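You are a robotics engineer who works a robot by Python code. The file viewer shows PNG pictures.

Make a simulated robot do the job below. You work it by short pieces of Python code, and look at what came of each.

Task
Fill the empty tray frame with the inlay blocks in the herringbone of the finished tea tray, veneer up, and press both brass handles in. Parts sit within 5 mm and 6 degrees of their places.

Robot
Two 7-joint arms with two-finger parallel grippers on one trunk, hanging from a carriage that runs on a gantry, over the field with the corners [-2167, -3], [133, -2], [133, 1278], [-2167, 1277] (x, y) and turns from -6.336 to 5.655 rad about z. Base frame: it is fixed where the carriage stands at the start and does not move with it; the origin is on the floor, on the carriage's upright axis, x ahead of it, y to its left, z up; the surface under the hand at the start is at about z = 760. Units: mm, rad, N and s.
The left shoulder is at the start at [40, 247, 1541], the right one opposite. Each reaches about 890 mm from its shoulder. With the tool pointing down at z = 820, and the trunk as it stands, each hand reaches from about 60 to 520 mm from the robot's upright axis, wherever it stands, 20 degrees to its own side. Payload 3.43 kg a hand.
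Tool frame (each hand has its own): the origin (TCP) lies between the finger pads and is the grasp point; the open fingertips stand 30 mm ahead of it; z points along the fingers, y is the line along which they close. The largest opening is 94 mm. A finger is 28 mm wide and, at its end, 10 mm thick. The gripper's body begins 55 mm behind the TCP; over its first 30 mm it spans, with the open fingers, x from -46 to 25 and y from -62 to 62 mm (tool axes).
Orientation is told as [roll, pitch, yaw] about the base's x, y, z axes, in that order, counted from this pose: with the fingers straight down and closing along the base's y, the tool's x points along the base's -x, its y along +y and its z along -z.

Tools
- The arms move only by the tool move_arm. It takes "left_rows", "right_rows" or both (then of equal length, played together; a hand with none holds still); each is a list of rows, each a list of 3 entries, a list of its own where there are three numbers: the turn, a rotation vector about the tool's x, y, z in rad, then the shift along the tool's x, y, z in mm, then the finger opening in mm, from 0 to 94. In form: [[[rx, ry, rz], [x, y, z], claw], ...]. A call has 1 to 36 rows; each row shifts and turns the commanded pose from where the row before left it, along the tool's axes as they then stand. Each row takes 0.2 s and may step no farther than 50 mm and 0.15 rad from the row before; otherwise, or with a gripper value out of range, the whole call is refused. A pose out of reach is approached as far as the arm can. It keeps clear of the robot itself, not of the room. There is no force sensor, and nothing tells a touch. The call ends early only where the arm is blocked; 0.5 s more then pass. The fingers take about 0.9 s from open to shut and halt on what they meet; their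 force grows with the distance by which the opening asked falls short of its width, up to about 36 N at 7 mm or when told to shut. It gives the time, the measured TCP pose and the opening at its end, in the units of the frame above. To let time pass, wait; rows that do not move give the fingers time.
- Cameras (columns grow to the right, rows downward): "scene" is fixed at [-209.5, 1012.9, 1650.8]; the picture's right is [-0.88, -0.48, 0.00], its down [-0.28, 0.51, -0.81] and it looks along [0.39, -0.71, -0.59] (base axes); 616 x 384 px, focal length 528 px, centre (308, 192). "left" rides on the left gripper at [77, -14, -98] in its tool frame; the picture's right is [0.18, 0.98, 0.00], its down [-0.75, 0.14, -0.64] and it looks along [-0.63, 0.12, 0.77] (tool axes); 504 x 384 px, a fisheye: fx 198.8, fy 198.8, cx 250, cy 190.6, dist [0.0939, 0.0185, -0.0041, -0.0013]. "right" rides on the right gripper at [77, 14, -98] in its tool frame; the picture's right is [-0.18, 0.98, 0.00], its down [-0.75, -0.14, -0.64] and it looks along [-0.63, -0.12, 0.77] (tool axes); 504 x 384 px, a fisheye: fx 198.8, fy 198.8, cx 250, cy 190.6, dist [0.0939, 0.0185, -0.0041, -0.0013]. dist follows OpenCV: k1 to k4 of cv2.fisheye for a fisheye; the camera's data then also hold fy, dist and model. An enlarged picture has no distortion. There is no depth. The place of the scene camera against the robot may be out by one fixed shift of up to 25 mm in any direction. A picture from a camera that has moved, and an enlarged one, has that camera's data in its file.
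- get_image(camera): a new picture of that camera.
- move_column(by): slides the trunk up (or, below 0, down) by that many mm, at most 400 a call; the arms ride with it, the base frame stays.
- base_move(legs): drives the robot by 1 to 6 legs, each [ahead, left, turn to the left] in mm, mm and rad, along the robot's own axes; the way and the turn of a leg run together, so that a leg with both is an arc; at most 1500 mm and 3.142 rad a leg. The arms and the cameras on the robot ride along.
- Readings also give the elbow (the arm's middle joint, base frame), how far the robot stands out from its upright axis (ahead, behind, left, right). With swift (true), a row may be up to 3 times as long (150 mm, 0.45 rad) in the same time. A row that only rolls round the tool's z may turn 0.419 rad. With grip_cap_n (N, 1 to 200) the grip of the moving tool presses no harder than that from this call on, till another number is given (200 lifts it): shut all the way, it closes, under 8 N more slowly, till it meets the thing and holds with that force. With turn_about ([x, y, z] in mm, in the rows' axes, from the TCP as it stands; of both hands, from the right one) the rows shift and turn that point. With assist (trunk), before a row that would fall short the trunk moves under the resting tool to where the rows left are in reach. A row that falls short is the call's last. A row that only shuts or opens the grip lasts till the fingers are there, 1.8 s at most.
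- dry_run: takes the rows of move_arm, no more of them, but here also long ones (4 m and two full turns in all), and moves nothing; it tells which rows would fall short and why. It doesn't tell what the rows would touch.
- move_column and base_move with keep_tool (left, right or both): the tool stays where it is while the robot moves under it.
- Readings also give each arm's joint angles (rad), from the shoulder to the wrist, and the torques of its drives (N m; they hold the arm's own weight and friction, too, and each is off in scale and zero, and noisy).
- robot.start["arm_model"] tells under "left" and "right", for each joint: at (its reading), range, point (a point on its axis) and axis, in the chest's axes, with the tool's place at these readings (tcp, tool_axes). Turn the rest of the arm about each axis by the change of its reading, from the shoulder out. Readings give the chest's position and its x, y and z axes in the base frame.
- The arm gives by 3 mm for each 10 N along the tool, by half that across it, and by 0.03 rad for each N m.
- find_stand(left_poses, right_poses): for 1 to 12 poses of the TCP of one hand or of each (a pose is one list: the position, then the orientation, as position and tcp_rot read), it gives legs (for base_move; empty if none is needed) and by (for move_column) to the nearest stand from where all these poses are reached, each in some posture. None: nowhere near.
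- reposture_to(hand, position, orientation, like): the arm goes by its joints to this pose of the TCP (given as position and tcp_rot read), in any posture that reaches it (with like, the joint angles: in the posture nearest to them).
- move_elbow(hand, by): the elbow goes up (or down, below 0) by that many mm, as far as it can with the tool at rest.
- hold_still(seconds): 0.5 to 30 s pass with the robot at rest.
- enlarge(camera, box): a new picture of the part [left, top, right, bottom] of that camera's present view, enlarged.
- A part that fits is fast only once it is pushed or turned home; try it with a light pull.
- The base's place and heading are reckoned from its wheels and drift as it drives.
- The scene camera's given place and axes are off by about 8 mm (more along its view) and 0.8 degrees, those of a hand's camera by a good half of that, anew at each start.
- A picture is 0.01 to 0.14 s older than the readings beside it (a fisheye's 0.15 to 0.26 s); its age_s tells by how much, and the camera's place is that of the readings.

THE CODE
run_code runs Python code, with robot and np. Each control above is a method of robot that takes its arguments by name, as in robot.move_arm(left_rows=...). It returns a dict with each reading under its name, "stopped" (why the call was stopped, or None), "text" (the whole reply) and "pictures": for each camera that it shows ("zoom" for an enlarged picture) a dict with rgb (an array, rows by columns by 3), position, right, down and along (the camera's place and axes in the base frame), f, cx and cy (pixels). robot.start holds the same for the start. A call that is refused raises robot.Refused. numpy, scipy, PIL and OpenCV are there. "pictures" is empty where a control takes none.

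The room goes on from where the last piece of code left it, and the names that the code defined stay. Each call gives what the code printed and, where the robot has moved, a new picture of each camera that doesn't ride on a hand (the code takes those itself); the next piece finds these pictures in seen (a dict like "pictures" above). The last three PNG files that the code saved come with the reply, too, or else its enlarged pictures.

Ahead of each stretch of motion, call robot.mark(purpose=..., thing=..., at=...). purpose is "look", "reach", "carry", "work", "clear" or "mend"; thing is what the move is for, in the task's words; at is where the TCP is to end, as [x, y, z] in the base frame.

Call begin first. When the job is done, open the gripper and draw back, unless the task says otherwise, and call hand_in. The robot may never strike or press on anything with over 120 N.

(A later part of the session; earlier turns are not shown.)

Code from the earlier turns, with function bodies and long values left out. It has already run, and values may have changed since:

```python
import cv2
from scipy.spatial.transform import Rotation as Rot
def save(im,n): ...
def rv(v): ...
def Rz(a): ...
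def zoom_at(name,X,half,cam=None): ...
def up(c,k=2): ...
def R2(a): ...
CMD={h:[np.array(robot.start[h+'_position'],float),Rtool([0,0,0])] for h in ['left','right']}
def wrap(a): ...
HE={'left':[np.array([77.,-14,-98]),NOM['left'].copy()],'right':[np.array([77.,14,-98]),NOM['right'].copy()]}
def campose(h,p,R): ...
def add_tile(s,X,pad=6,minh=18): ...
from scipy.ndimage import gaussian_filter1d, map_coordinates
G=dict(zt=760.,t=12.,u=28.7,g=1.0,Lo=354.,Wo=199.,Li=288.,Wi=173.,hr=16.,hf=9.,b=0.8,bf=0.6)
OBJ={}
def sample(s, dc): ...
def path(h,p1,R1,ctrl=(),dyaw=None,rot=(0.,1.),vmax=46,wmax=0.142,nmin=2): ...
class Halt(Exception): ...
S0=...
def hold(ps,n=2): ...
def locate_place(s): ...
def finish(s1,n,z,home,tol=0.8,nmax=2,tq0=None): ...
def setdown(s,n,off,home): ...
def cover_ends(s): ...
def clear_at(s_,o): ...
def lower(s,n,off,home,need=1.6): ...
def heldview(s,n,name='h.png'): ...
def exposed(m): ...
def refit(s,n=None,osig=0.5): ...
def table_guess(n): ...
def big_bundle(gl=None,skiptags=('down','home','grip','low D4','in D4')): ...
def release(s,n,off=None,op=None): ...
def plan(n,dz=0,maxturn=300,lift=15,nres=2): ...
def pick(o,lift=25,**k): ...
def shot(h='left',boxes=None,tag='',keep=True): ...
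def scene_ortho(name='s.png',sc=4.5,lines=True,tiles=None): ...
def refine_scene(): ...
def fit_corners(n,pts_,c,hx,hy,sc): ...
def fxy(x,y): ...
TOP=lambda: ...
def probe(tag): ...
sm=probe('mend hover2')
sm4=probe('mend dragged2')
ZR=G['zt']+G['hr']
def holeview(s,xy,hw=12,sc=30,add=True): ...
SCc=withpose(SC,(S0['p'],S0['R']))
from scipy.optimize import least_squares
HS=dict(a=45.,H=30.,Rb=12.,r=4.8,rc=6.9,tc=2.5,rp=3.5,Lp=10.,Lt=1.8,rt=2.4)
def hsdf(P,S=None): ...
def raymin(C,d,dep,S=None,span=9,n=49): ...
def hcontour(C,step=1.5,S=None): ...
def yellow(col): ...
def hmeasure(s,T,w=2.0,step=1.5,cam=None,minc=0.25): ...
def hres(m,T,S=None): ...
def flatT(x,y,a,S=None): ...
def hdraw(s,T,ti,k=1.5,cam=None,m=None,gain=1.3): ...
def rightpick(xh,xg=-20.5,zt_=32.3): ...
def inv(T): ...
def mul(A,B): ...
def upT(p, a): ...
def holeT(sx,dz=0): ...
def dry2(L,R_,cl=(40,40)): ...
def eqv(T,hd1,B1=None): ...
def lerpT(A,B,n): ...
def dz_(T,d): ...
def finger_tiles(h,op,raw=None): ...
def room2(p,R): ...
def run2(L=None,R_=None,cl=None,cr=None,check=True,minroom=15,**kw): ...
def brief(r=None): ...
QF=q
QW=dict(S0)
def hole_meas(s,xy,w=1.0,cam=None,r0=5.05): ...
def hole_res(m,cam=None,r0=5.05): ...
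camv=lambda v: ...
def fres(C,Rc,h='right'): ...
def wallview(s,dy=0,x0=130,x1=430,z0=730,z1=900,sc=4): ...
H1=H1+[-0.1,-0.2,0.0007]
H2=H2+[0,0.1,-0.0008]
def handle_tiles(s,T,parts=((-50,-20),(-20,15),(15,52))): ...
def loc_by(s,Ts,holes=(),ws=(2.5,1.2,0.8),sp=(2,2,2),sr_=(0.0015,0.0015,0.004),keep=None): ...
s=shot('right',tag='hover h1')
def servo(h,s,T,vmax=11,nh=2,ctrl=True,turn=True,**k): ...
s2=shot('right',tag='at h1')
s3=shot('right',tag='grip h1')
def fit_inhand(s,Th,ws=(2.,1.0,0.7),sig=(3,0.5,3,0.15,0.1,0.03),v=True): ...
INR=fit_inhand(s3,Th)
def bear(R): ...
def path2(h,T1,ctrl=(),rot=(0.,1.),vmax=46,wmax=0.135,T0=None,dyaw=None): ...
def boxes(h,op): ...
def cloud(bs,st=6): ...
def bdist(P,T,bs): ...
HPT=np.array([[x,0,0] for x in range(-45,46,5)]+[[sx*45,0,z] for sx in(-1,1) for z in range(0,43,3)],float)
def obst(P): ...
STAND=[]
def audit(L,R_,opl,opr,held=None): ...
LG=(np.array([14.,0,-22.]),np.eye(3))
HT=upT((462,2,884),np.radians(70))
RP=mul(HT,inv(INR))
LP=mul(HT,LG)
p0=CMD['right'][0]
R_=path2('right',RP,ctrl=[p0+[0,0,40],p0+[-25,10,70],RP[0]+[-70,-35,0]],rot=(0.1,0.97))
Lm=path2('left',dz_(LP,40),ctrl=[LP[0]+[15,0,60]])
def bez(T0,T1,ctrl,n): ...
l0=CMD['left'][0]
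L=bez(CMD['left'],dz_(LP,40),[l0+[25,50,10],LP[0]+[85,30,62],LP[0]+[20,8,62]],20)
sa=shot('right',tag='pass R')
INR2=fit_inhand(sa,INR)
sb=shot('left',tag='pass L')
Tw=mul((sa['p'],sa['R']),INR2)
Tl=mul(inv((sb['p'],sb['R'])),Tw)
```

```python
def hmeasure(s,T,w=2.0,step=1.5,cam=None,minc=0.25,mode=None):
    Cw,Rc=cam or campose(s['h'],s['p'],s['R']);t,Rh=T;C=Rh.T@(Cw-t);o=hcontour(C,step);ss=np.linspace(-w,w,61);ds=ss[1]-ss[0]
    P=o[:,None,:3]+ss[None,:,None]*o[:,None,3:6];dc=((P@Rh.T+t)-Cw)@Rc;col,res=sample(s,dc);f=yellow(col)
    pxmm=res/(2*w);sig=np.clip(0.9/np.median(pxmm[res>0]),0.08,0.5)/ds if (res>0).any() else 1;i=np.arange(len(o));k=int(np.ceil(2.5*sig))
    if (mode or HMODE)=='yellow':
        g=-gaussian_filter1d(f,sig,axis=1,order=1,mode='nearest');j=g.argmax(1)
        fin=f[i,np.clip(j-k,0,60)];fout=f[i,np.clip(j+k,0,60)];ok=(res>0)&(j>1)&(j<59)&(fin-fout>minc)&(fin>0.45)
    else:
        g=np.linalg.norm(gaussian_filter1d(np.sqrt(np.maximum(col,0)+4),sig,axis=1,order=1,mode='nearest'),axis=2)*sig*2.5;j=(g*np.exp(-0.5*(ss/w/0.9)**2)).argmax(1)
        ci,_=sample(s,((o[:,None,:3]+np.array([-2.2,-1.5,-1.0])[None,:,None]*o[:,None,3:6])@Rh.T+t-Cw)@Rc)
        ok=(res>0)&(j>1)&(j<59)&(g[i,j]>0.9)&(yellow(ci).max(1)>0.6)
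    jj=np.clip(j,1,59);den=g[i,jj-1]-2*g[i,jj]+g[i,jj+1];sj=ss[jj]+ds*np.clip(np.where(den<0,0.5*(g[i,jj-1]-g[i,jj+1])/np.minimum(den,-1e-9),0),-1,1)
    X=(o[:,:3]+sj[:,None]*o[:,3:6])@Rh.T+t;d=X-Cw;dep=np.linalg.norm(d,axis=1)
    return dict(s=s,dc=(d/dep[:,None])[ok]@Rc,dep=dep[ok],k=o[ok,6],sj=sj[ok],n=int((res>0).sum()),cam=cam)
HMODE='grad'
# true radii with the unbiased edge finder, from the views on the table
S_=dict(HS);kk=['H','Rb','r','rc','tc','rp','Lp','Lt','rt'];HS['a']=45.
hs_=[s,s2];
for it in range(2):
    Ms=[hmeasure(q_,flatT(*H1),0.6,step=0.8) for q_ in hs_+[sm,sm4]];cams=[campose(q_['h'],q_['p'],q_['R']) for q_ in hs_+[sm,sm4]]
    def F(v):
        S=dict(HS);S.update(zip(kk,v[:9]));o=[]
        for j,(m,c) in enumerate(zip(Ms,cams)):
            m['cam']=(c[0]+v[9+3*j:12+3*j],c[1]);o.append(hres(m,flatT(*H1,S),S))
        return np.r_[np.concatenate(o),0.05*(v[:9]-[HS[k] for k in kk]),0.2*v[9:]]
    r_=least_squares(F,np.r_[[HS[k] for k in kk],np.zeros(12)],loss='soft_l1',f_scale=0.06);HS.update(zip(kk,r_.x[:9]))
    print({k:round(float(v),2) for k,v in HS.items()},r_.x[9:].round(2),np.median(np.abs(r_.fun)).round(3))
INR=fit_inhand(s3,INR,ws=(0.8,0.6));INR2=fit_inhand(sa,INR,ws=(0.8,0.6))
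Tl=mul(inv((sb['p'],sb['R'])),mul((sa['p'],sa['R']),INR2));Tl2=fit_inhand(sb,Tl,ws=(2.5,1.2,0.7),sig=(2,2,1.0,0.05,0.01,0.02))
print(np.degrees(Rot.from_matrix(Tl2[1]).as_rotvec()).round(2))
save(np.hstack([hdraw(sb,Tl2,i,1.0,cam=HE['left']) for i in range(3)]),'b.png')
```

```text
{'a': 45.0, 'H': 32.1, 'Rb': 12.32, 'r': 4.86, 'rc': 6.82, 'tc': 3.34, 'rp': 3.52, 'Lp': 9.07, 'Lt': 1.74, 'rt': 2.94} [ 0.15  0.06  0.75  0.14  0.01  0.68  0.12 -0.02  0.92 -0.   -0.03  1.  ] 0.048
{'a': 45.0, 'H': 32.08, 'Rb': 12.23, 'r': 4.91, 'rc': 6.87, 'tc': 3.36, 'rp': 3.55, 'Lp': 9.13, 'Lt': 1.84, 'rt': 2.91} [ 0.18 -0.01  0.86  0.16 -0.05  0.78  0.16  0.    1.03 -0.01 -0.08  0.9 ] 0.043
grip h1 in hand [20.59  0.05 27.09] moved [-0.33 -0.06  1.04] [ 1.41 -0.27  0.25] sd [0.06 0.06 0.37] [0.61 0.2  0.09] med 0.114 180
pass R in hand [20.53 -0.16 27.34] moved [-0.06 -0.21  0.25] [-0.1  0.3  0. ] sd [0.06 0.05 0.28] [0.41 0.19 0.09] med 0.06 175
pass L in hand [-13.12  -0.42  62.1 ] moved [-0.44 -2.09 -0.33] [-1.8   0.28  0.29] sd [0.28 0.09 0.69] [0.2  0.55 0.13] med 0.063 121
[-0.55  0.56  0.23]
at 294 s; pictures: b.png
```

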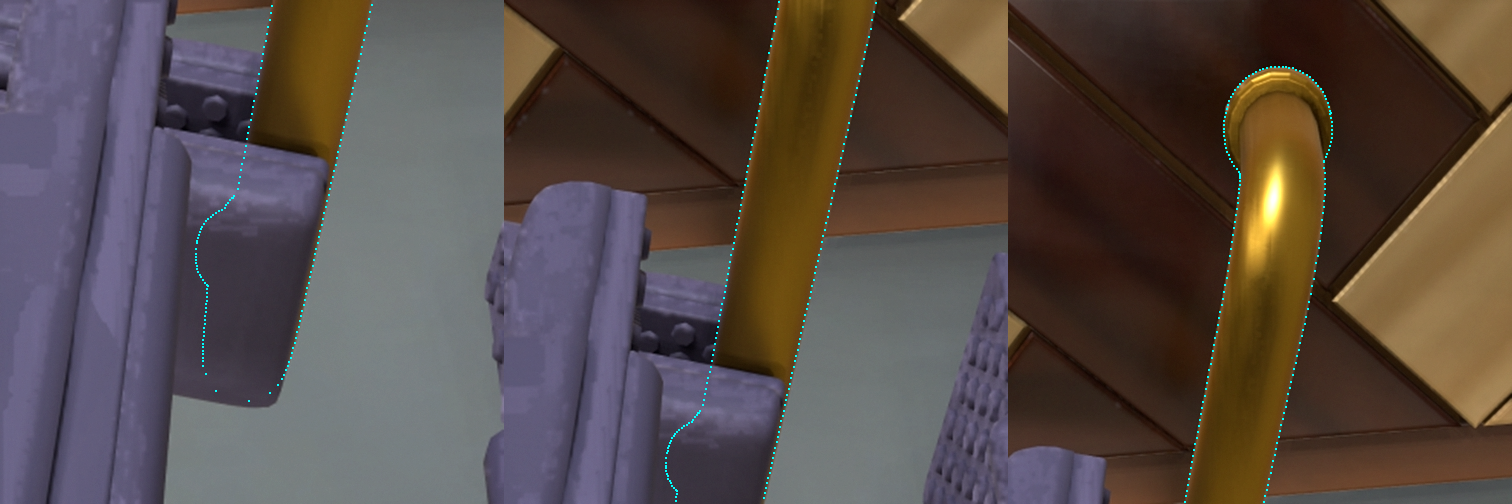

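```python
d=sb['R']@(Tl2[0]-[-14,0,22.]);p0,Ra=CMD['left'];pc=p0+d
robot.mark(purpose='reach',thing='first brass handle, from the right hand',at=pc.tolist())
run2(hold(path('left',pc,Ra,ctrl=[pc+[0,0,25]],vmax=16),2),cl=30);brief()
sc_=shot('left',tag='take L');Tl3=(np.array([-14,0,22.]),Tl2[1]);handle_tiles(sc_,mul((sc_['p'],sc_['R']),Tl3));Tl3=fit_inhand(sc_,Tl3,ws=(2.5,1.2,0.7),sig=(2,2,1.0,0.05,0.01,0.02))
print(np.degrees(Rot.from_matrix(Tl3[1]).as_rotvec()).round(2))
sa2=shot('right',tag='take R');handle_tiles(sa2,mul((sa2['p'],sa2['R']),INR2))
save(np.vstack([np.hstack([hdraw(sa2,INR2,i,1.0,cam=HE['right']) for i in range(3)]),np.hstack([hdraw(sc_,Tl3,i,1.0,cam=HE['left']) for i in range(3)])]),'b.png')
z_=zoom_at('scene',HT[0],26,SCc);save(up(z_,1.6),'a.png')
```

```text
{'t': 295.2, 'left_position': [465.9, 16.4, 905.3], 'left_tcp_rot': [-0.003, -0.002, -1.923], 'left_gripper_width': 30.4, 'left_joint angles': [1.216, 0.232, -1.836, 1.424, -1.175, -0.286, 1.588], 'left_joint torques': [14.53, -2.05, 12.23, 0.39, 0.06, 0.01, 0.04], 'left_elbow': [583.0, 251.0, 1284.4], 'right_position': [430.3, -8.6, 881.3], 'right_tcp_rot': [1.647, -0.001, -1.923], 'right_gripper_width': 9.1, 'right_joint angles': [0.286, 0.194, -1.676, 0.998, 1.232, 0.089, 2.402], 'right_joint torques': [9.04, -1.92, 0.61, 7.13, 1.64, 0.92, 0.13], 'right_elbow': [28.7, -15.6, 1079.4], 'robot x, y, heading': [125.4, 277.3, -0.763], 'chest position': [124.7, 278.6, 1408.8]}
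take L in hand [-13.81  -0.84  22.02] moved [ 0.19 -0.84  0.02] [-0.08 -0.26 -0.16] sd [0.27 0.11 0.6 ] [0.19 0.54 0.14] med 0.055 121
[-0.62  0.3   0.07]
at 295 s; pictures: scene, b.png, a.png
```

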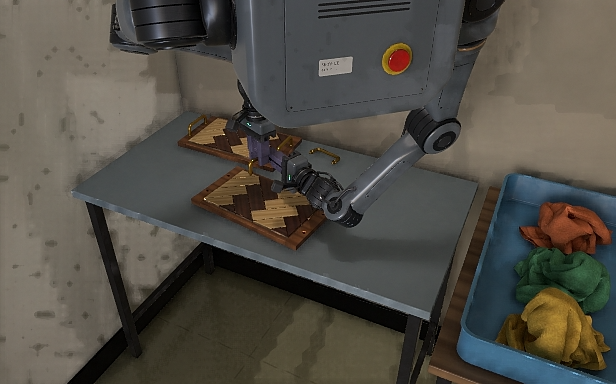

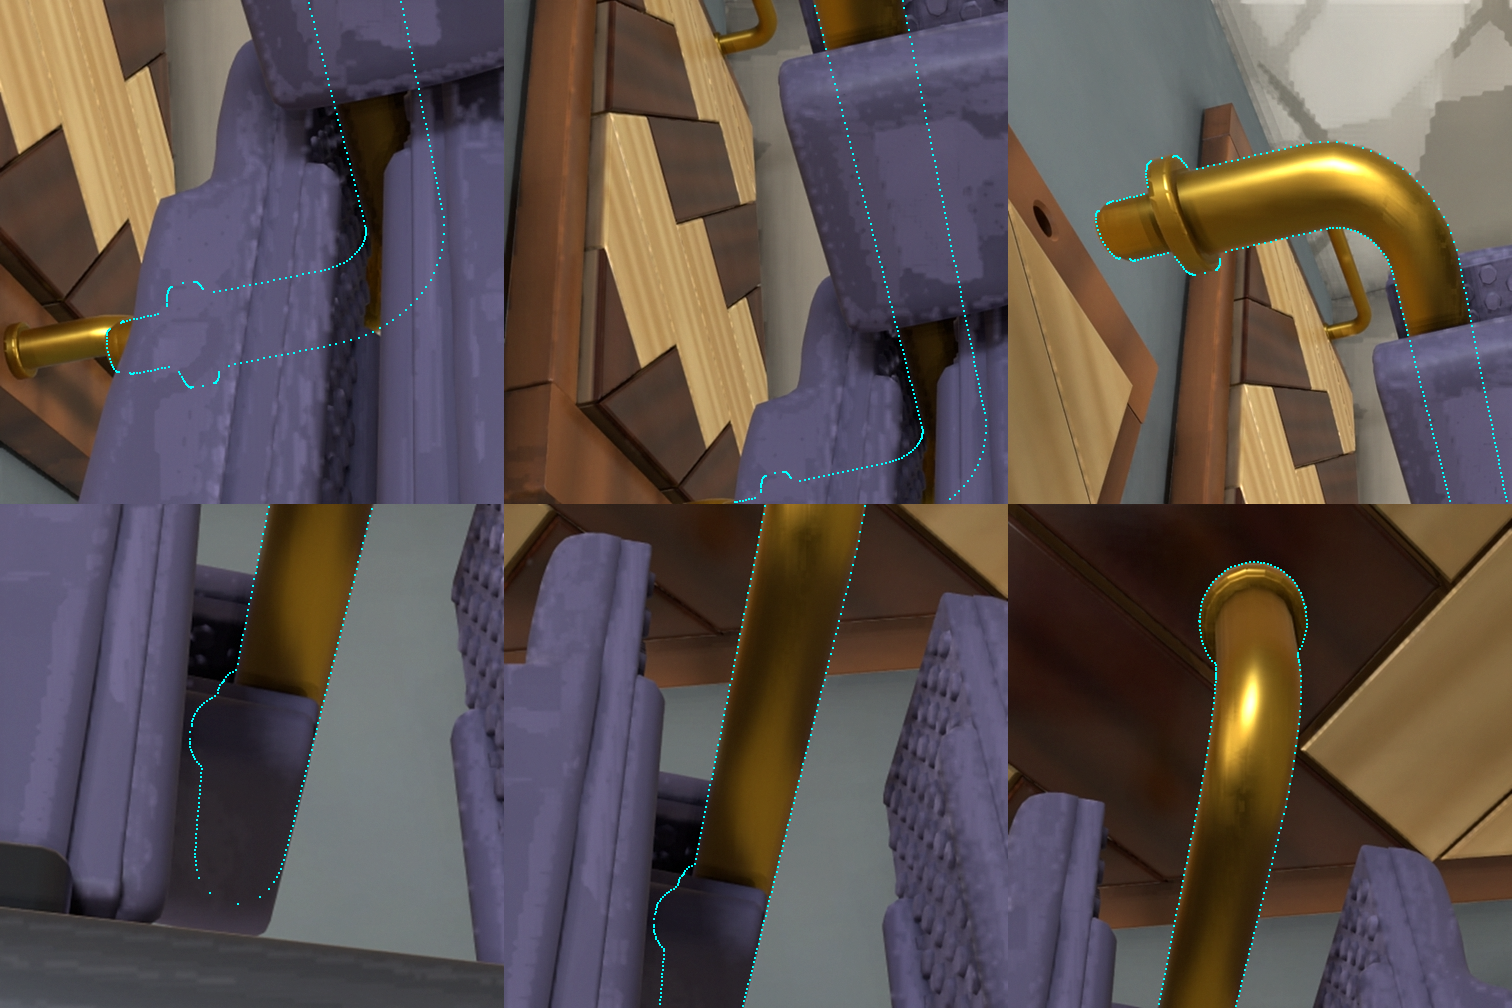

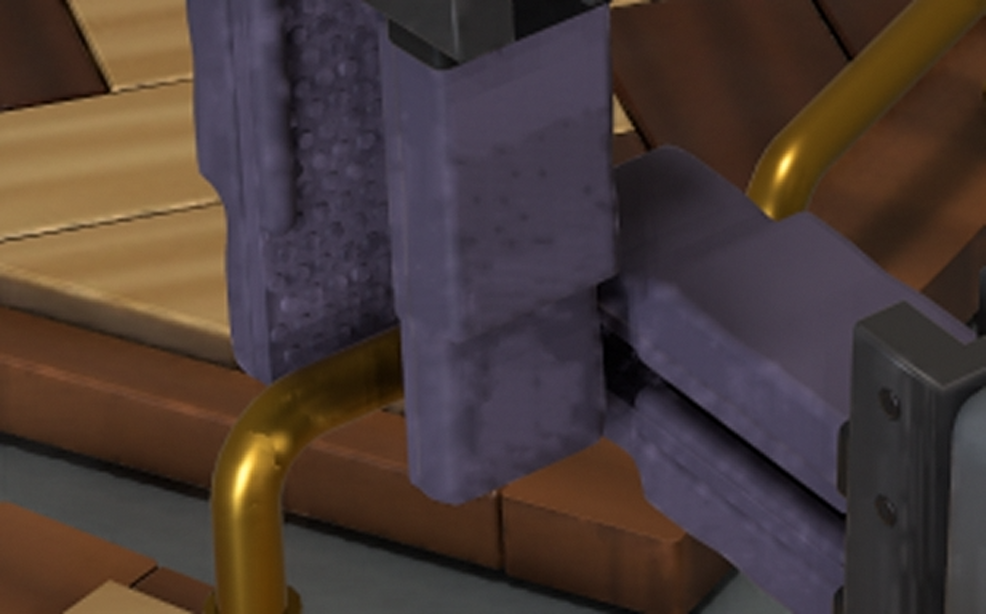

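```python
robot.mark(purpose='carry',thing='first brass handle',at=mul(holeT(1),LG)[0].tolist())
r=run2(L=[tuple(CMD['left'])],cl=0,check=False,grip_cap_n=200);print(r['left_gripper_width'],r['left_position'],r['right_position'])
if not 6<r['left_gripper_width']<16: raise Halt('left grip')
r=run2(R_=[tuple(CMD['right'])],cr=28,check=False);brief()
sd_=shot('left',tag='held L');handle_tiles(sd_,mul((sd_['p'],sd_['R']),Tl3));INL=fit_inhand(sd_,(Tl3[0]*[1,0,1],Tl3[1]),ws=(1.5,0.9,0.6),sig=(2,0.3,1.0,0.05,0.01,0.01))
print(np.degrees(Rot.from_matrix(INL[1]).as_rotvec()).round(2))
sa3=shot('right',tag='held R');handle_tiles(sa3,mul((sa3['p'],sa3['R']),INR2));T_=fit_inhand(sa3,INR2,ws=(2,1,0.6),sig=(2,2,2,.05,.02,.03))
save(np.vstack([np.hstack([hdraw(sa3,T_,i,1.0,cam=HE['right']) for i in range(3)]),np.hstack([hdraw(sd_,INL,i,1.0,cam=HE['left']) for i in range(3)])]),'b.png')
```

```text
8.6 [465.6, 16.5, 905.3] [430.5, -8.7, 881.3]
{'t': 296.9, 'left_position': [466.0, 16.5, 905.1], 'left_tcp_rot': [-0.003, 0.0, -1.923], 'left_gripper_width': 8.6, 'left_joint angles': [1.216, 0.232, -1.836, 1.424, -1.175, -0.286, 1.587], 'left_joint torques': [14.66, -3.19, 12.38, 0.11, 0.1, 0.13, 0.05], 'left_elbow': [582.0, 251.6, 1282.0], 'right_position': [430.5, -8.7, 881.3], 'right_tcp_rot': [1.647, -0.001, -1.923], 'right_gripper_width': 27.9, 'right_joint angles': [0.286, 0.194, -1.674, 0.998, 1.232, 0.089, 2.402], 'right_joint torques': [9.19, -1.61, 0.95, 6.11, 1.47, 0.89, 0.12], 'right_elbow': [28.7, -15.6, 1079.4], 'robot x, y, heading': [125.4, 277.3, -0.763], 'chest position': [124.7, 278.6, 1408.8]}
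held L in hand [-14.01  -0.1   21.58] moved [-0.2  -0.1  -0.44] [-0.03 -0.11 -0.01] sd [0.28 0.2  0.64] [0.22 0.52 0.3 ] med 0.052 82
[-0.66  0.19  0.07]
held R in hand [20.67 -0.35 27.43] moved [ 0.14 -0.19  0.09] [-0.99 -0.11 -0.21] sd [0.05 0.06 0.3 ] [0.69 0.24 0.09] med 0.042 166
at 297 s; pictures: scene, b.png
```

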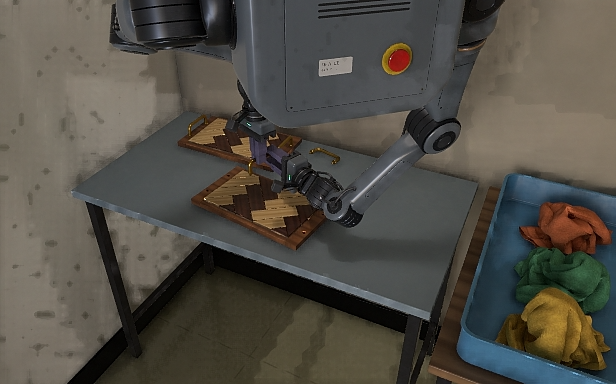

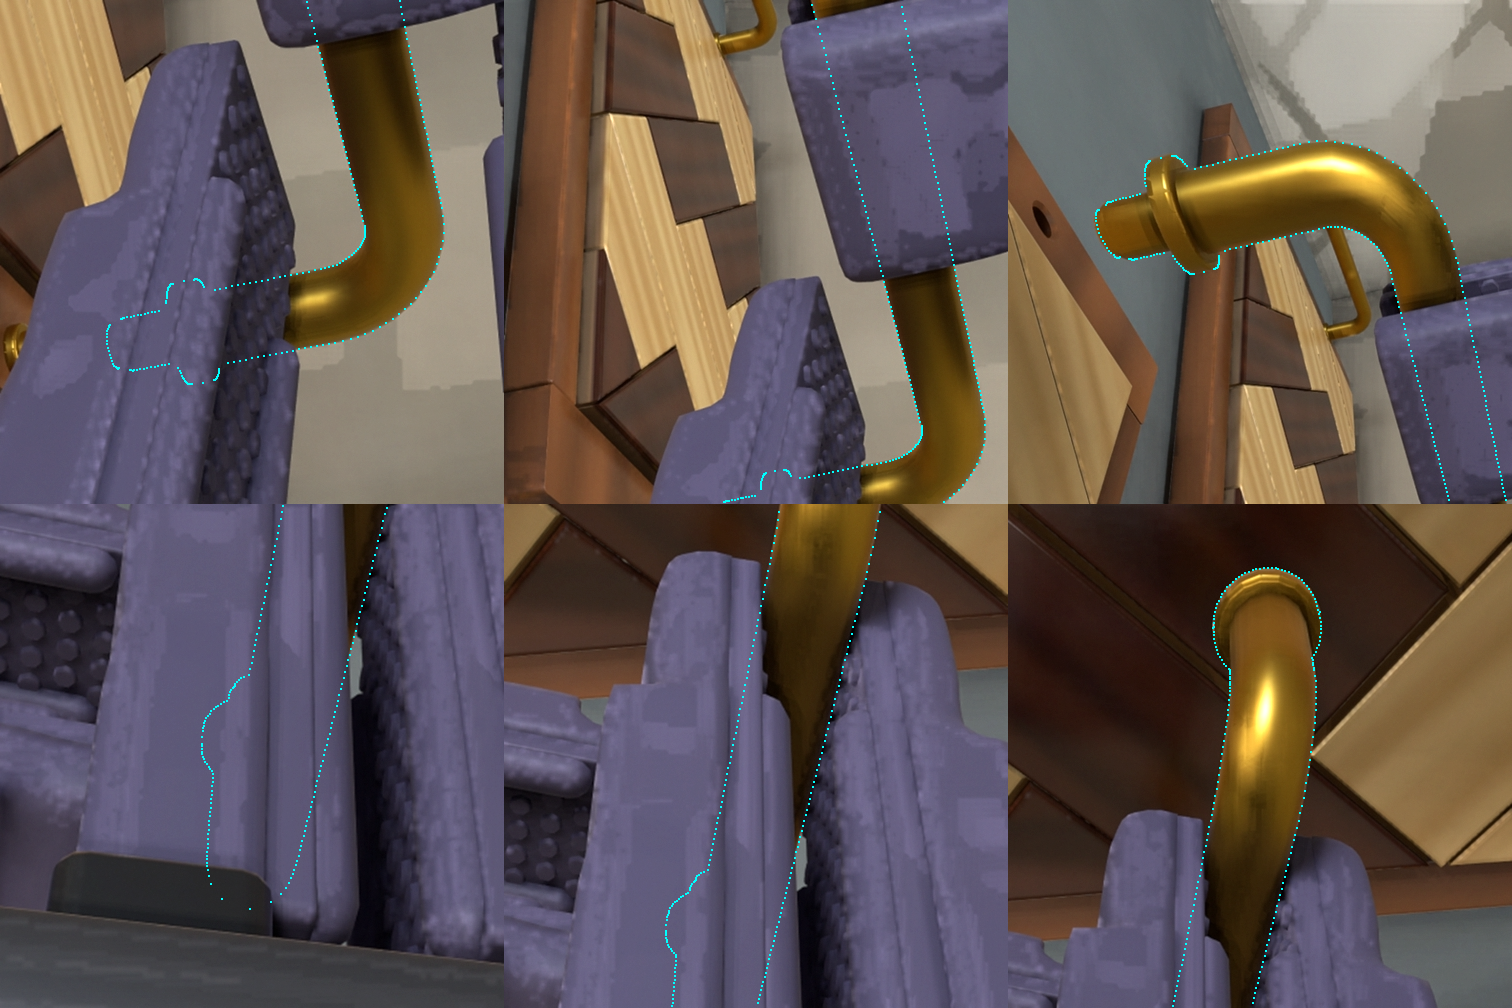

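```python
P2=rightpick(H2,xg=-20,zt_=31.6);P2=(P2[0]+[0.4,2.0,0],Rz(np.radians(3))@P2[1])
def wallgap(T,op=28):
    X=cloud(boxes('right',op),10)@T[1].T+T[0];return (X[:,1]-(-340+0.045*(X[:,0]-400))).min()
LH=mul(holeT(1,HS['Lp']+4.5),inv(INL));l0=CMD['left'][0];r0,Rr=CMD['right']
L=path2('left',LH,ctrl=[l0+30*Rr[:,2],l0+70*Rr[:,2],LH[0]+[0,0,55],LH[0]+[0,0,35]],rot=(0.15,0.85),vmax=36)
ph=P2[0]+[0,0,24]
R_=[(r0,Rr)]*2+path2('right',(ph,P2[1]),ctrl=[r0-25*Rr[:,2],r0+[-60,-70,10],ph+[-10,45,60],ph+[0,8,35]],rot=(0.05,0.85))
print(len(L),len(R_),[round(wallgap(T)) for T in R_[-8:]],round(room2(ph,P2[1]),1));audit(L,R_,9,28,('left',INL));print(dry2(L,R_,(0,28)))
print(np.array([T[0] for T in L]).round(0).tolist())
```

```text
7 22 [136, 126, 112, 91, 67, 33, 16, 11] 11.4
             hands [5, 14, 52, 79, 113, 132, 133, 119, 106, 98, 98, 101, 102, 102, 110, 129, 153, 172, 203, 239, 254, 257]
         left-room [93, 93, 90, 82, 63, 41, 29, 29, 29, 29, 29, 29, 29, 29, 29, 29, 29, 29, 29, 29, 29, 29]
        right-room [33, 33, 34, 49, 54, 60, 66, 72, 78, 81, 79, 77, 75, 74, 72, 70, 68, 66, 62, 53, 35, 24]
       handle-room [56, 57, 54, 45, 27, 5, -7, -7, -7, -7, -7, -7, -7, -7, -7, -7, -7, -7, -7, -7, -7, -7]
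 handle-other hand [4, 24, 66, 107, 147, 169, 181, 191, 191, 183, 177, 172, 171, 174, 182, 194, 210, 230, 253, 269, 276, 277]
every row is in reach
[[478.0, 12.0, 907.0], [502.0, 9.0, 907.0], [535.0, 17.0, 904.0], [565.0, 33.0, 896.0], [588.0, 50.0, 878.0], [594.0, 56.0, 855.0], [595.0, 56.0, 843.0]]
at 297 s; pictures: scene
```

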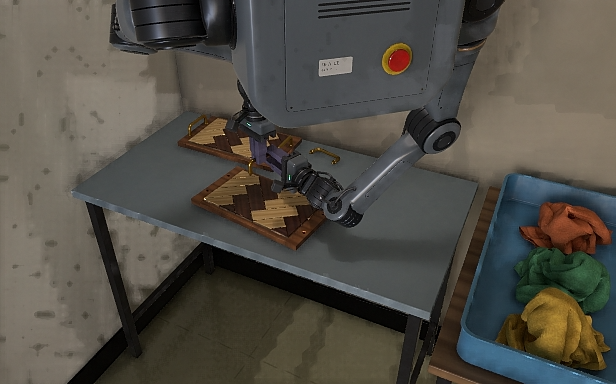

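```python
ph=P2[0]+[0,12,40]
R_=[(r0,Rr)]*2+path2('right',(ph,P2[1]),ctrl=[r0-25*Rr[:,2],r0+[-60,-70,10],ph+[-10,50,50],ph+[0,12,22]],rot=(0.05,0.88))
print([round(wallgap(T)) for T in R_[-6:]])
r=run2(L,hold(R_,2),cl=0,cr=28);brief()
def look_h(tag,sx,Th,scene=True):
    s=shot('left',boxes=[[x,y,x+80,y+80] for x,y in((110,0),(190,0),(270,0),(130,75),(290,75))],tag=tag);handle_tiles(s,mul((s['p'],s['R']),Th),parts=((15,52),))
    add_tile(s,np.array([np.r_[fxy(162*sx+a,45+b)[:2],ZR] for a in(-9,9) for b in(-9,9)]),pad=2)
    s['sp']=1.5;s['sr']=np.array([0.0012,0.0012,0.004]);locate_place(s);s['Th']=Th=fit_inhand(s,Th,ws=(1.0,0.6),sig=(1,0.3,0.7,0.03,0.006,0.006),v=False)
    T=mul((s['p'],s['R']),Th);s['T']=T;f=OBJ['frame']['pose'];o=[]
    for sy in(1,-1):
        X=T[0]+T[1]@[45*sy,0,HS['H']+HS['Lp']];o.append(np.r_[R2(-f[2])@(X[:2]-f[:2])-[162*sx,45*sy],X[2]-ZR])
    s['tips']=np.array(o);print(tag,'tips N,S',s['tips'].round(2).tolist(),'in hand',Th[0].round(2),np.degrees(Rot.from_matrix(Th[1]).as_rotvec()).round(2),'vs readings',(s['p']-s['p0']).round(1),'vs cmd',(s['p']-s['cmd'][0]).round(1),'sd',s['sd'][:3].round(2),'tq',s['rd']['left_joint torques'])
    ims=[hdraw(s,Th,5,1.2,cam=HE['left'])]
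    if scene:
        q=dict(S0);q['raw']=QF['raw'];q['tiles']=[zoom_at('scene',np.r_[fxy(162*sx,45*sy)[:2],ZR+10],8.5,SCc) for sy in(1,-1)]+[zoom_at('scene',np.r_[fxy(162*sx,0)[:2],ZR+20],24,SCc)];s['q']=q
        save(np.vstack([np.hstack([hdraw(q,T,i,1.2,gain=1.5) for i in(0,1)]),np.hstack([hdraw(q,T,2,1.2,gain=1.5),cv2.resize(ims[0],(739,461))])]),'a.png')
    return s
s=look_h('hover east',1,INL)
z_=zoom_at('scene',[430,-290,880],45,SCc);save(up(z_,1.6),'b.png')
```

```text
[127, 110, 86, 54, 31, 23]
{'t': 301.6, 'left_position': [593.7, 55.6, 841.6], 'left_tcp_rot': [-0.014, -0.002, -1.66], 'left_gripper_width': 8.6, 'left_joint angles': [1.141, 0.363, -1.855, 1.134, -1.007, -0.171, 1.447], 'left_joint torques': [15.5, -0.9, 11.39, -0.62, 0.03, 0.09, -0.03], 'left_elbow': [600.8, 294.3, 1266.0], 'right_position': [377.8, -250.4, 830.9], 'right_tcp_rot': [-0.003, 0.002, 2.987], 'right_gripper_width': 27.9, 'right_joint angles': [0.421, -0.115, -0.026, 0.979, 0.506, -1.382, 2.11], 'right_joint torques': [18.15, -1.0, -2.78, 9.91, -0.09, 0.28, 0.08], 'right_elbow': [134.9, -12.9, 1111.7], 'robot x, y, heading': [125.4, 277.4, -0.763], 'chest position': [124.6, 278.8, 1409.0]}
hover east tips N,S [[-0.55, -0.76, 3.96], [-0.87, -0.76, 3.81]] in hand [-14.    -0.18  21.4 ] [-0.67  0.18  0.09] vs readings [ 0.1 -0.3  0.1] vs cmd [-0.4 -0.8 -0.8] sd [0.15 0.16 0.32] tq [15.5, -0.9, 11.39, -0.62, 0.03, 0.09, -0.03]
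at 302 s; pictures: scene, a.png, b.png
```

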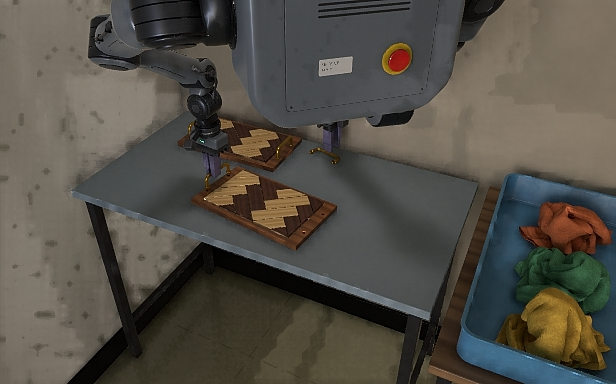

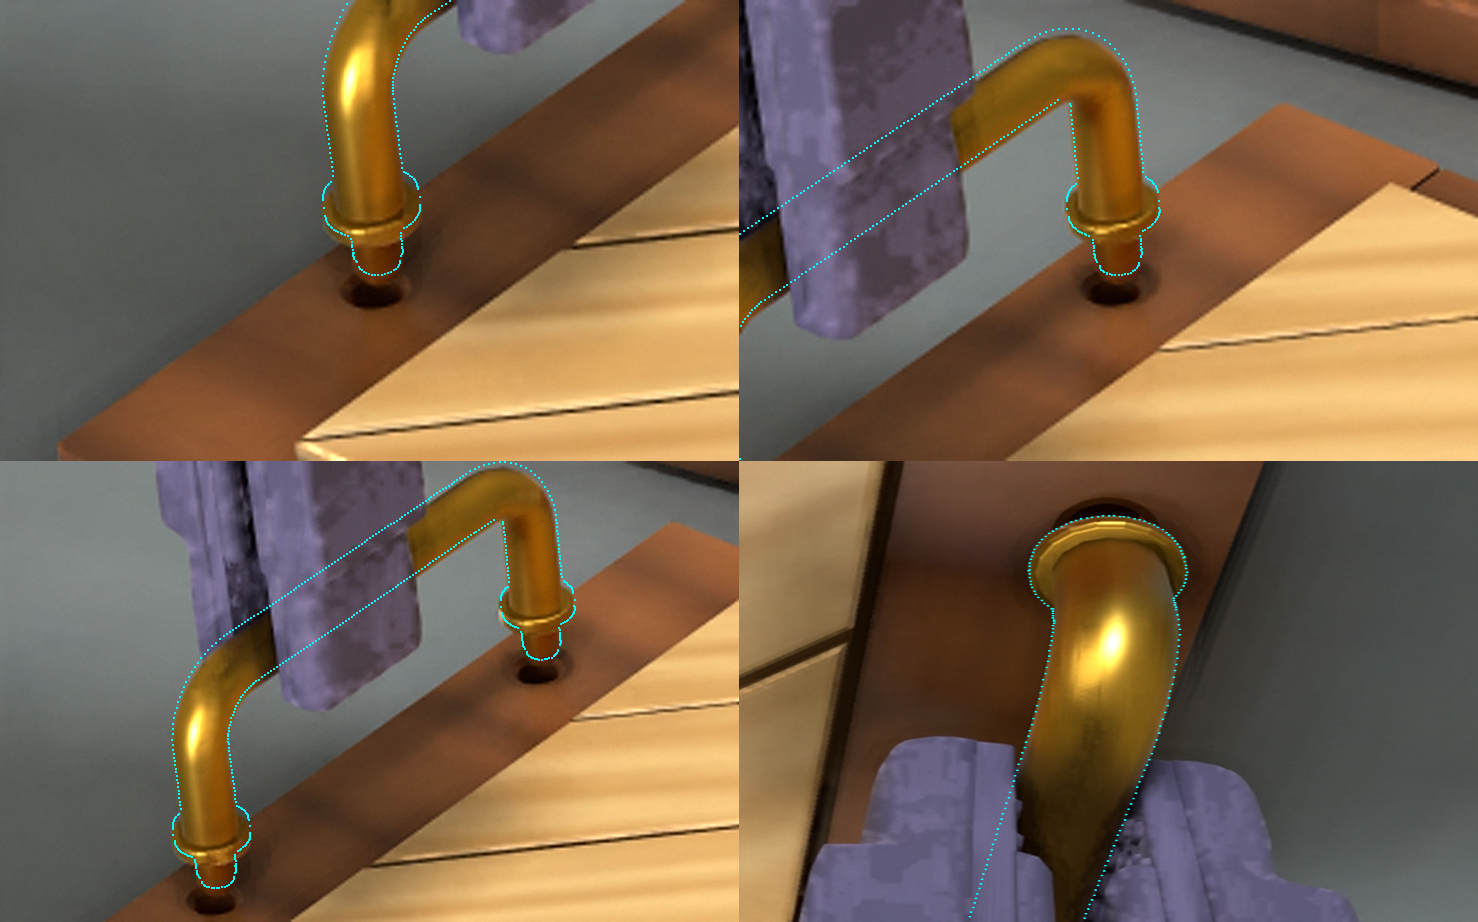

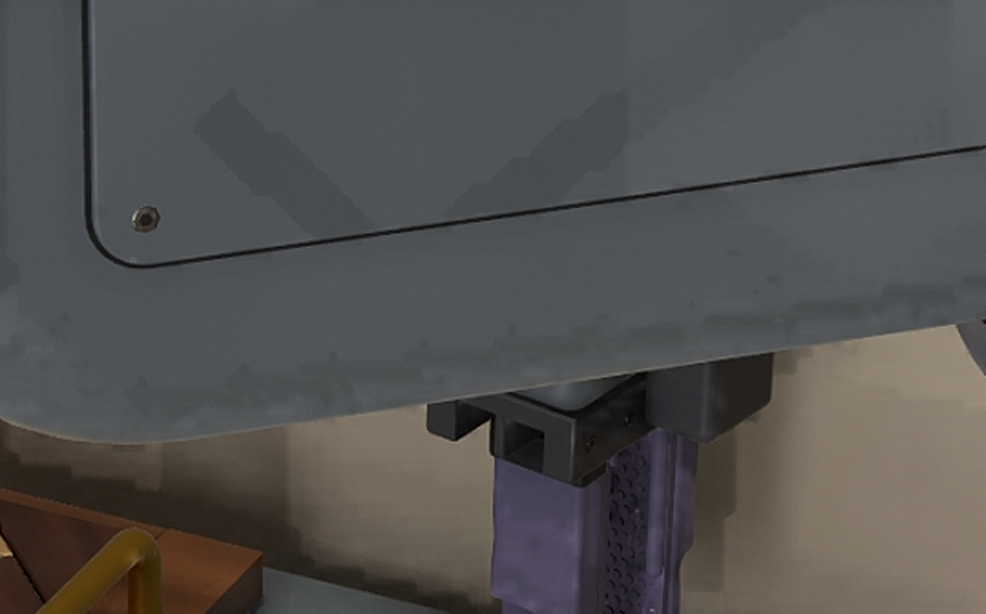

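```python
def joint_h(s,sx,Th=None):
    Th=Th or s['Th'];q=s['q'];f=lambda u:(Th[0]+u[:3],rv(u[3:6])@Th[1]);W=lambda u:mul((s['p'],s['R']),f(u));u=np.zeros(6);cs=campose('scene',q['p'],q['R'])
    off=np.r_[SOFF,0];cs=(cs[0]+off,cs[1])
    for w in (2,1,0.7):
        m=hmeasure(s,f(u),w,cam=HE['left']);mq=hmeasure(q,W(u),w,cam=cs)
        r_=least_squares(lambda u:np.r_[hres(m,f(u))/0.3,hres(mq,W(u))/0.5,u/[2,.5,3,.05,.05,.02]],u,loss='soft_l1',x_scale=[1,1,1,.02,.02,.02]);u=r_.x
    s['Th']=Th=f(u);s['T']=T=mul((s['p'],s['R']),Th);fr=OBJ['frame']['pose'];o=[]
    for sy in(1,-1):
        X=T[0]+T[1]@[45*sy,0,HS['H']+HS['Lp']];Y=T[0]+T[1]@[45*sy,0,HS['H']];o.append(np.r_[R2(-fr[2])@(X[:2]-fr[:2])-[162*sx,45*sy],X[2]-ZR,Y[2]-ZR])
    s['tips']=np.array(o);print('  joint: tips N,S (x,y,tip z,collar z)',s['tips'].round(2).tolist(),'in hand',Th[0].round(2),np.degrees(Rot.from_matrix(Th[1]).as_rotvec()).round(2),'med',np.median(np.abs(hres(mq,T))).round(2))
    ims=[hdraw(q,T,i,1.2,gain=1.5,cam=cs) for i in(0,1,2)]+[cv2.resize(hdraw(s,Th,5,1.2,cam=HE['left']),(739,461))];save(np.vstack([np.hstack(ims[:2]),np.hstack(ims[2:])]),'a.png')
    return Th
# bias of the scene camera at the holes, from the earlier picture of the empty holes
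ms=[hole_meas(QW,(x,y),0.9) for x in(-162,162) for y in(45,-45)]
SOFF=np.array([0.25,-0.3])
INL=joint_h(s,1);e=s['tips'].mean(0);f=OBJ['frame']['pose']
p0,Ra=CMD['left'];d=np.r_[R2(f[2])@(-0.8*e[:2]),-e[2]-4.5];dyaw=(s['tips'][0,0]-s['tips'][1,0])/90;print(d,np.degrees(dyaw))
Rn=Rz(dyaw if abs(dyaw)>0.003 else 0)@Ra;pc=p0+d
robot.mark(purpose='work',thing='first brass handle',at=mul(holeT(1),inv(INL))[0].tolist())
ps=[(p0+d*[1,1,0.15],Rn),(p0+d*[1,1,0.4],Rn),(p0+d*[1,1,0.7],Rn),(pc,Rn)]
run2(hold(ps,2),check=False)
s1=look_h('half in',1,INL);INL=joint_h(s1,1)
```

```text
joint: tips N,S (x,y,tip z,collar z) [[-0.41, -0.94, 2.61, 11.74], [-0.4, -0.94, 2.79, 11.92]] in hand [-14.03   0.13  22.58] [-0.69 -0.02 -0.12] med 0.11
[ 0.39041971  0.7200807  -7.19824047] -0.004430138445348932
half in tips N,S [[-0.43, 0.35, -4.36], [-0.26, 0.36, -4.42]] in hand [-14.17   0.07  21.95] [-0.65  0.12 -0.13] vs readings [0.3 0.3 0. ] vs cmd [-0.6 -0.3 -1.3] sd [0.15 0.16 0.3 ] tq [15.5, -1.01, 10.7, -0.3, 0.05, 0.11, 0.02]
  joint: tips N,S (x,y,tip z,collar z) [[-0.42, 0.33, -5.0, 4.13], [-0.28, 0.33, -5.05, 4.08]] in hand [-14.19   0.15  22.59] [-0.55  0.11 -0.11] med 0.11
at 303 s; pictures: scene, a.png
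```

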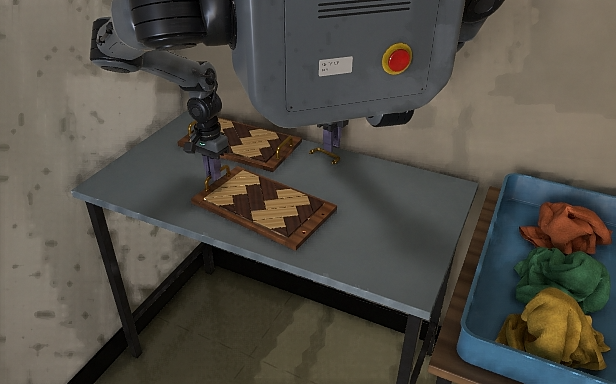

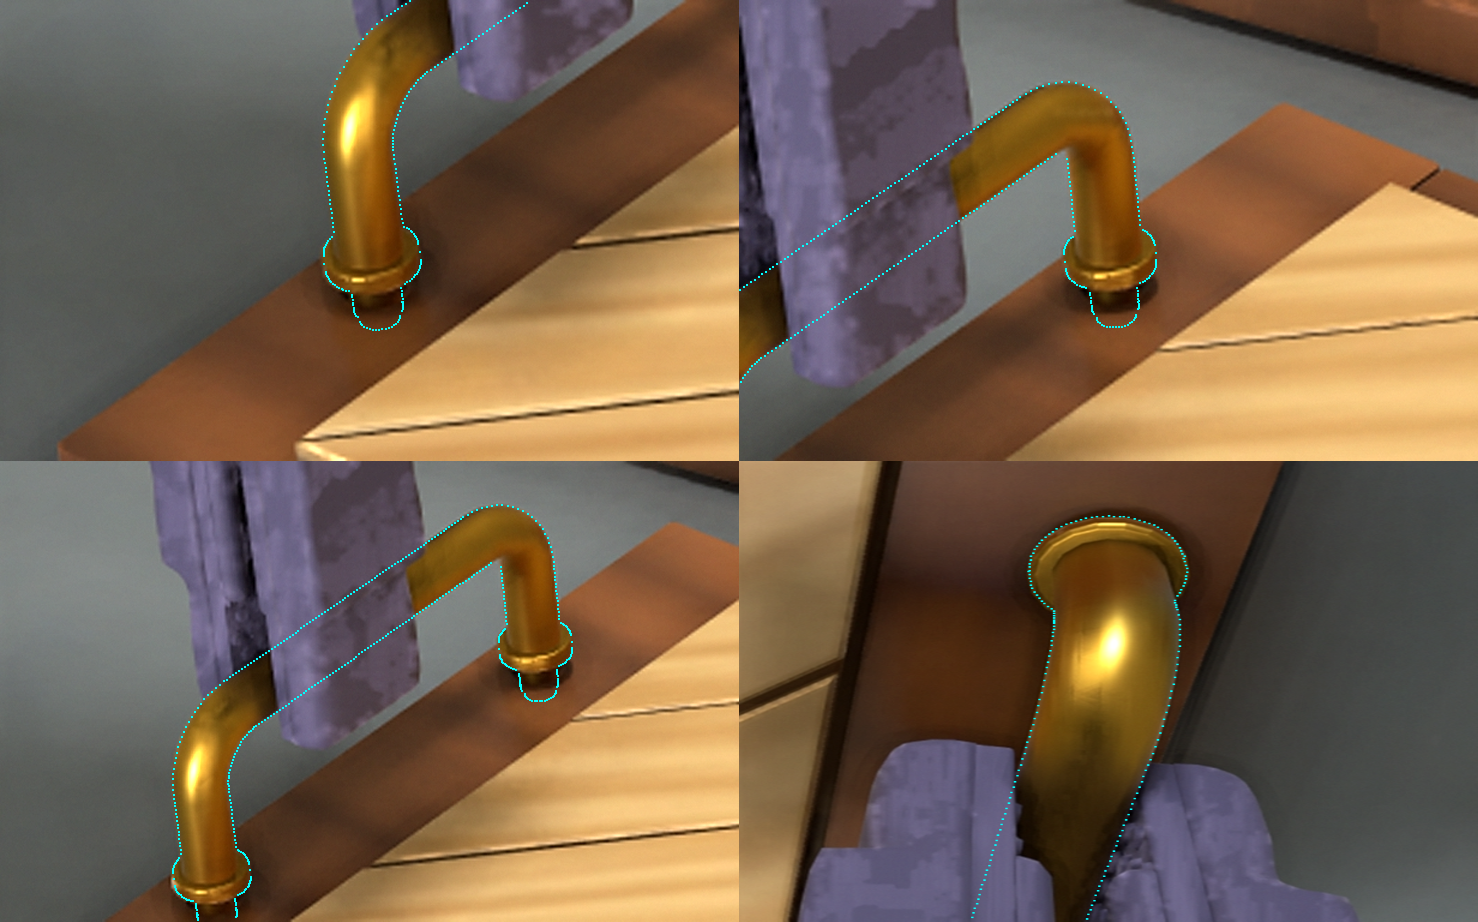

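```python
p0,Ra=CMD['left'];d=np.array([0.2,-0.2,-11.5])
run2(hold([(p0+d*t,Ra) for t in(0.2,0.45,0.7,0.9,1)],2),check=False);brief()
s2=look_h('pressed',1,INL);INL=joint_h(s2,1)
```

```text
{'t': 304.4, 'left_position': [594.3, 56.6, 829.8], 'left_tcp_rot': [-0.017, 0.0, -1.661], 'left_gripper_width': 8.6, 'left_joint angles': [1.119, 0.344, -1.859, 1.087, -0.99, -0.162, 1.422], 'left_joint torques': [11.53, 0.22, 7.25, -1.75, 1.51, -1.06, -0.02], 'left_elbow': [594.7, 291.0, 1255.3], 'right_position': [378.5, -249.0, 830.1], 'right_tcp_rot': [-0.003, 0.002, 2.987], 'right_gripper_width': 27.9, 'right_joint angles': [0.421, -0.115, -0.026, 0.979, 0.506, -1.381, 2.11], 'right_joint torques': [18.54, -0.36, -2.81, 10.28, -0.05, 0.11, 0.04], 'right_elbow': [130.6, -10.5, 1117.3], 'robot x, y, heading': [125.4, 277.4, -0.763], 'chest position': [125.1, 279.0, 1409.1]}
pressed tips N,S [[0.12, -0.5, -8.42], [0.13, -0.5, -8.53]] in hand [-14.74   0.06  21.93] [-1.5   0.06 -0.14] vs readings [ 0.4 -0.2 -0.1] vs cmd [-0.8 -0.4  6.1] sd [0.16 0.15 0.32] tq [11.53, 0.22, 7.25, -1.75, 1.51, -1.06, -0.02]
  joint: tips N,S (x,y,tip z,collar z) [[0.32, -0.02, -7.9, 1.23], [0.75, -0.0, -9.46, -0.33]] in hand [-14.91   0.21  22.14] [-1.87  0.98 -0.4 ] med 0.21
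at 304 s; pictures: scene, a.png
```

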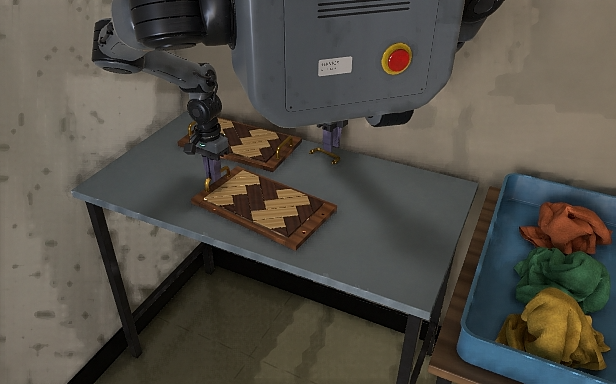

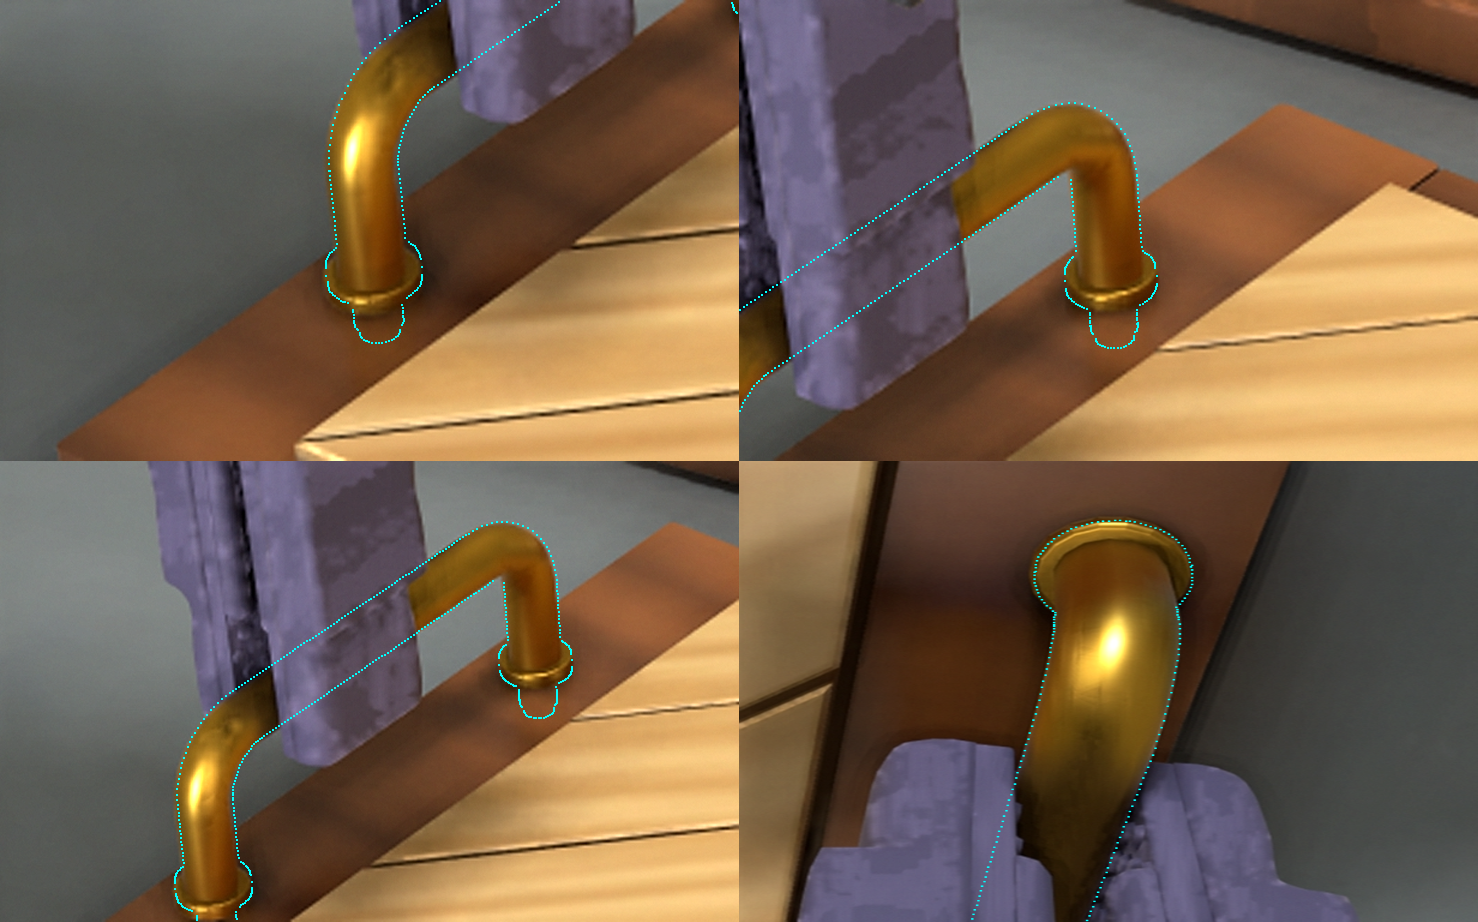

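```python
print('hand came down',(s2['p']-s1['p']).round(2))
p0,Ra=CMD['left'];d=np.array([0,0,-6.5])
run2(hold([(p0+d*t,Ra) for t in(0.4,0.8,1)],2),check=False);brief()
s3=look_h('pressed hard',1,s1['Th'])
def seat_fit(q,T0,name='a.png',free=False):
    cs=campose('scene',q['p'],q['R']);cs=(cs[0]+np.r_[SOFF,0],cs[1]);u=np.zeros(6)
    f=lambda u:mul(mul(T0,(np.array([u[0],u[1],HS['H']+u[2]]),rv(u[3:]))),(np.array([0,0,-HS['H']]),np.eye(3)))
    for w in (2,1,0.7):
        mq=hmeasure(q,f(u),w,cam=cs,step=1.0);sg=[5,5,0.01,.03,0.0005,.1] if free else [.08,.08,3,.05,.05,.002]
        r_=least_squares(lambda u:np.r_[hres(mq,f(u))/0.2,u/sg],u,loss='soft_l1',x_scale=[1,1,1,.02,.02,.02]);u=r_.x
    T=f(u);print('  collars over rail',[round((T[0]+T[1]@[45*sy,0,HS['H']])[2]-ZR,2) for sy in(1,-1)],'xy',u[:2].round(2),'tilt',np.degrees(u[3:]).round(2),'med',np.median(np.abs(hres(mq,T))).round(2))
    ims=[hdraw(q,T,i,1.2,gain=1.5,cam=cs) for i in(0,1)];raw=[np.clip(up(q['tiles'][i],1.2)*1.5,0,255).astype(np.uint8) for i in(0,1)];save(np.vstack([np.hstack(ims),np.hstack(raw)]),name);return T
seat_fit(s2['q'],holeT(1));seat_fit(s3['q'],holeT(1));print('hand came down',(s3['p']-s2['p']).round(2))
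qm=dict(S0);qm['raw']=QF['raw'];qm['tiles']=[zoom_at('scene',[x,y,ZR+10],8.5,SCc) for x,y in((509,-148),(513,-238))]
save(np.hstack([np.clip(up(t,1.2)*1.5,0,255).astype(np.uint8) for t in qm['tiles']]),'b.png')
```

```text
hand came down [ 0.05 -0.35 -4.08]
{'t': 305.5, 'left_position': [594.2, 55.6, 825.3], 'left_tcp_rot': [-0.017, -0.002, -1.661], 'left_gripper_width': 8.6, 'left_joint angles': [1.108, 0.332, -1.861, 1.061, -0.979, -0.159, 1.41], 'left_joint torques': [11.39, 0.15, 6.87, -2.1, 1.59, -1.14, -0.03], 'left_elbow': [592.0, 289.6, 1256.2], 'right_position': [378.3, -249.1, 830.3], 'right_tcp_rot': [-0.003, 0.002, 2.987], 'right_gripper_width': 27.9, 'right_joint angles': [0.419, -0.115, -0.026, 0.981, 0.506, -1.381, 2.11], 'right_joint torques': [18.5, -0.64, -2.62, 9.85, -0.07, 0.19, 0.06], 'right_elbow': [131.7, -9.5, 1116.5], 'robot x, y, heading': [125.4, 277.3, -0.763], 'chest position': [125.1, 278.9, 1409.0]}
pressed hard tips N,S [[-0.13, -0.18, -9.34], [-0.23, -0.18, -9.64]] in hand [-13.19   0.12  17.25] [-0.95  0.21 -0.1 ] vs readings [ 0.3 -0.2  0.2] vs cmd [-1.  -1.7  6.9] sd [0.16 0.15 0.31] tq [11.39, 0.15, 6.87, -2.1, 1.59, -1.14, -0.03]
  collars over rail [np.float64(0.09), np.float64(-0.16)] xy [0.05 0.13] tilt [0.27 0.16 0.05] med 0.11
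  collars over rail [np.float64(0.08), np.float64(-0.13)] xy [0.08 0.1 ] tilt [0.18 0.13 0.02] med 0.12
hand came down [-0.19 -1.3  -5.69]
at 306 s; pictures: scene, a.png, b.png
```

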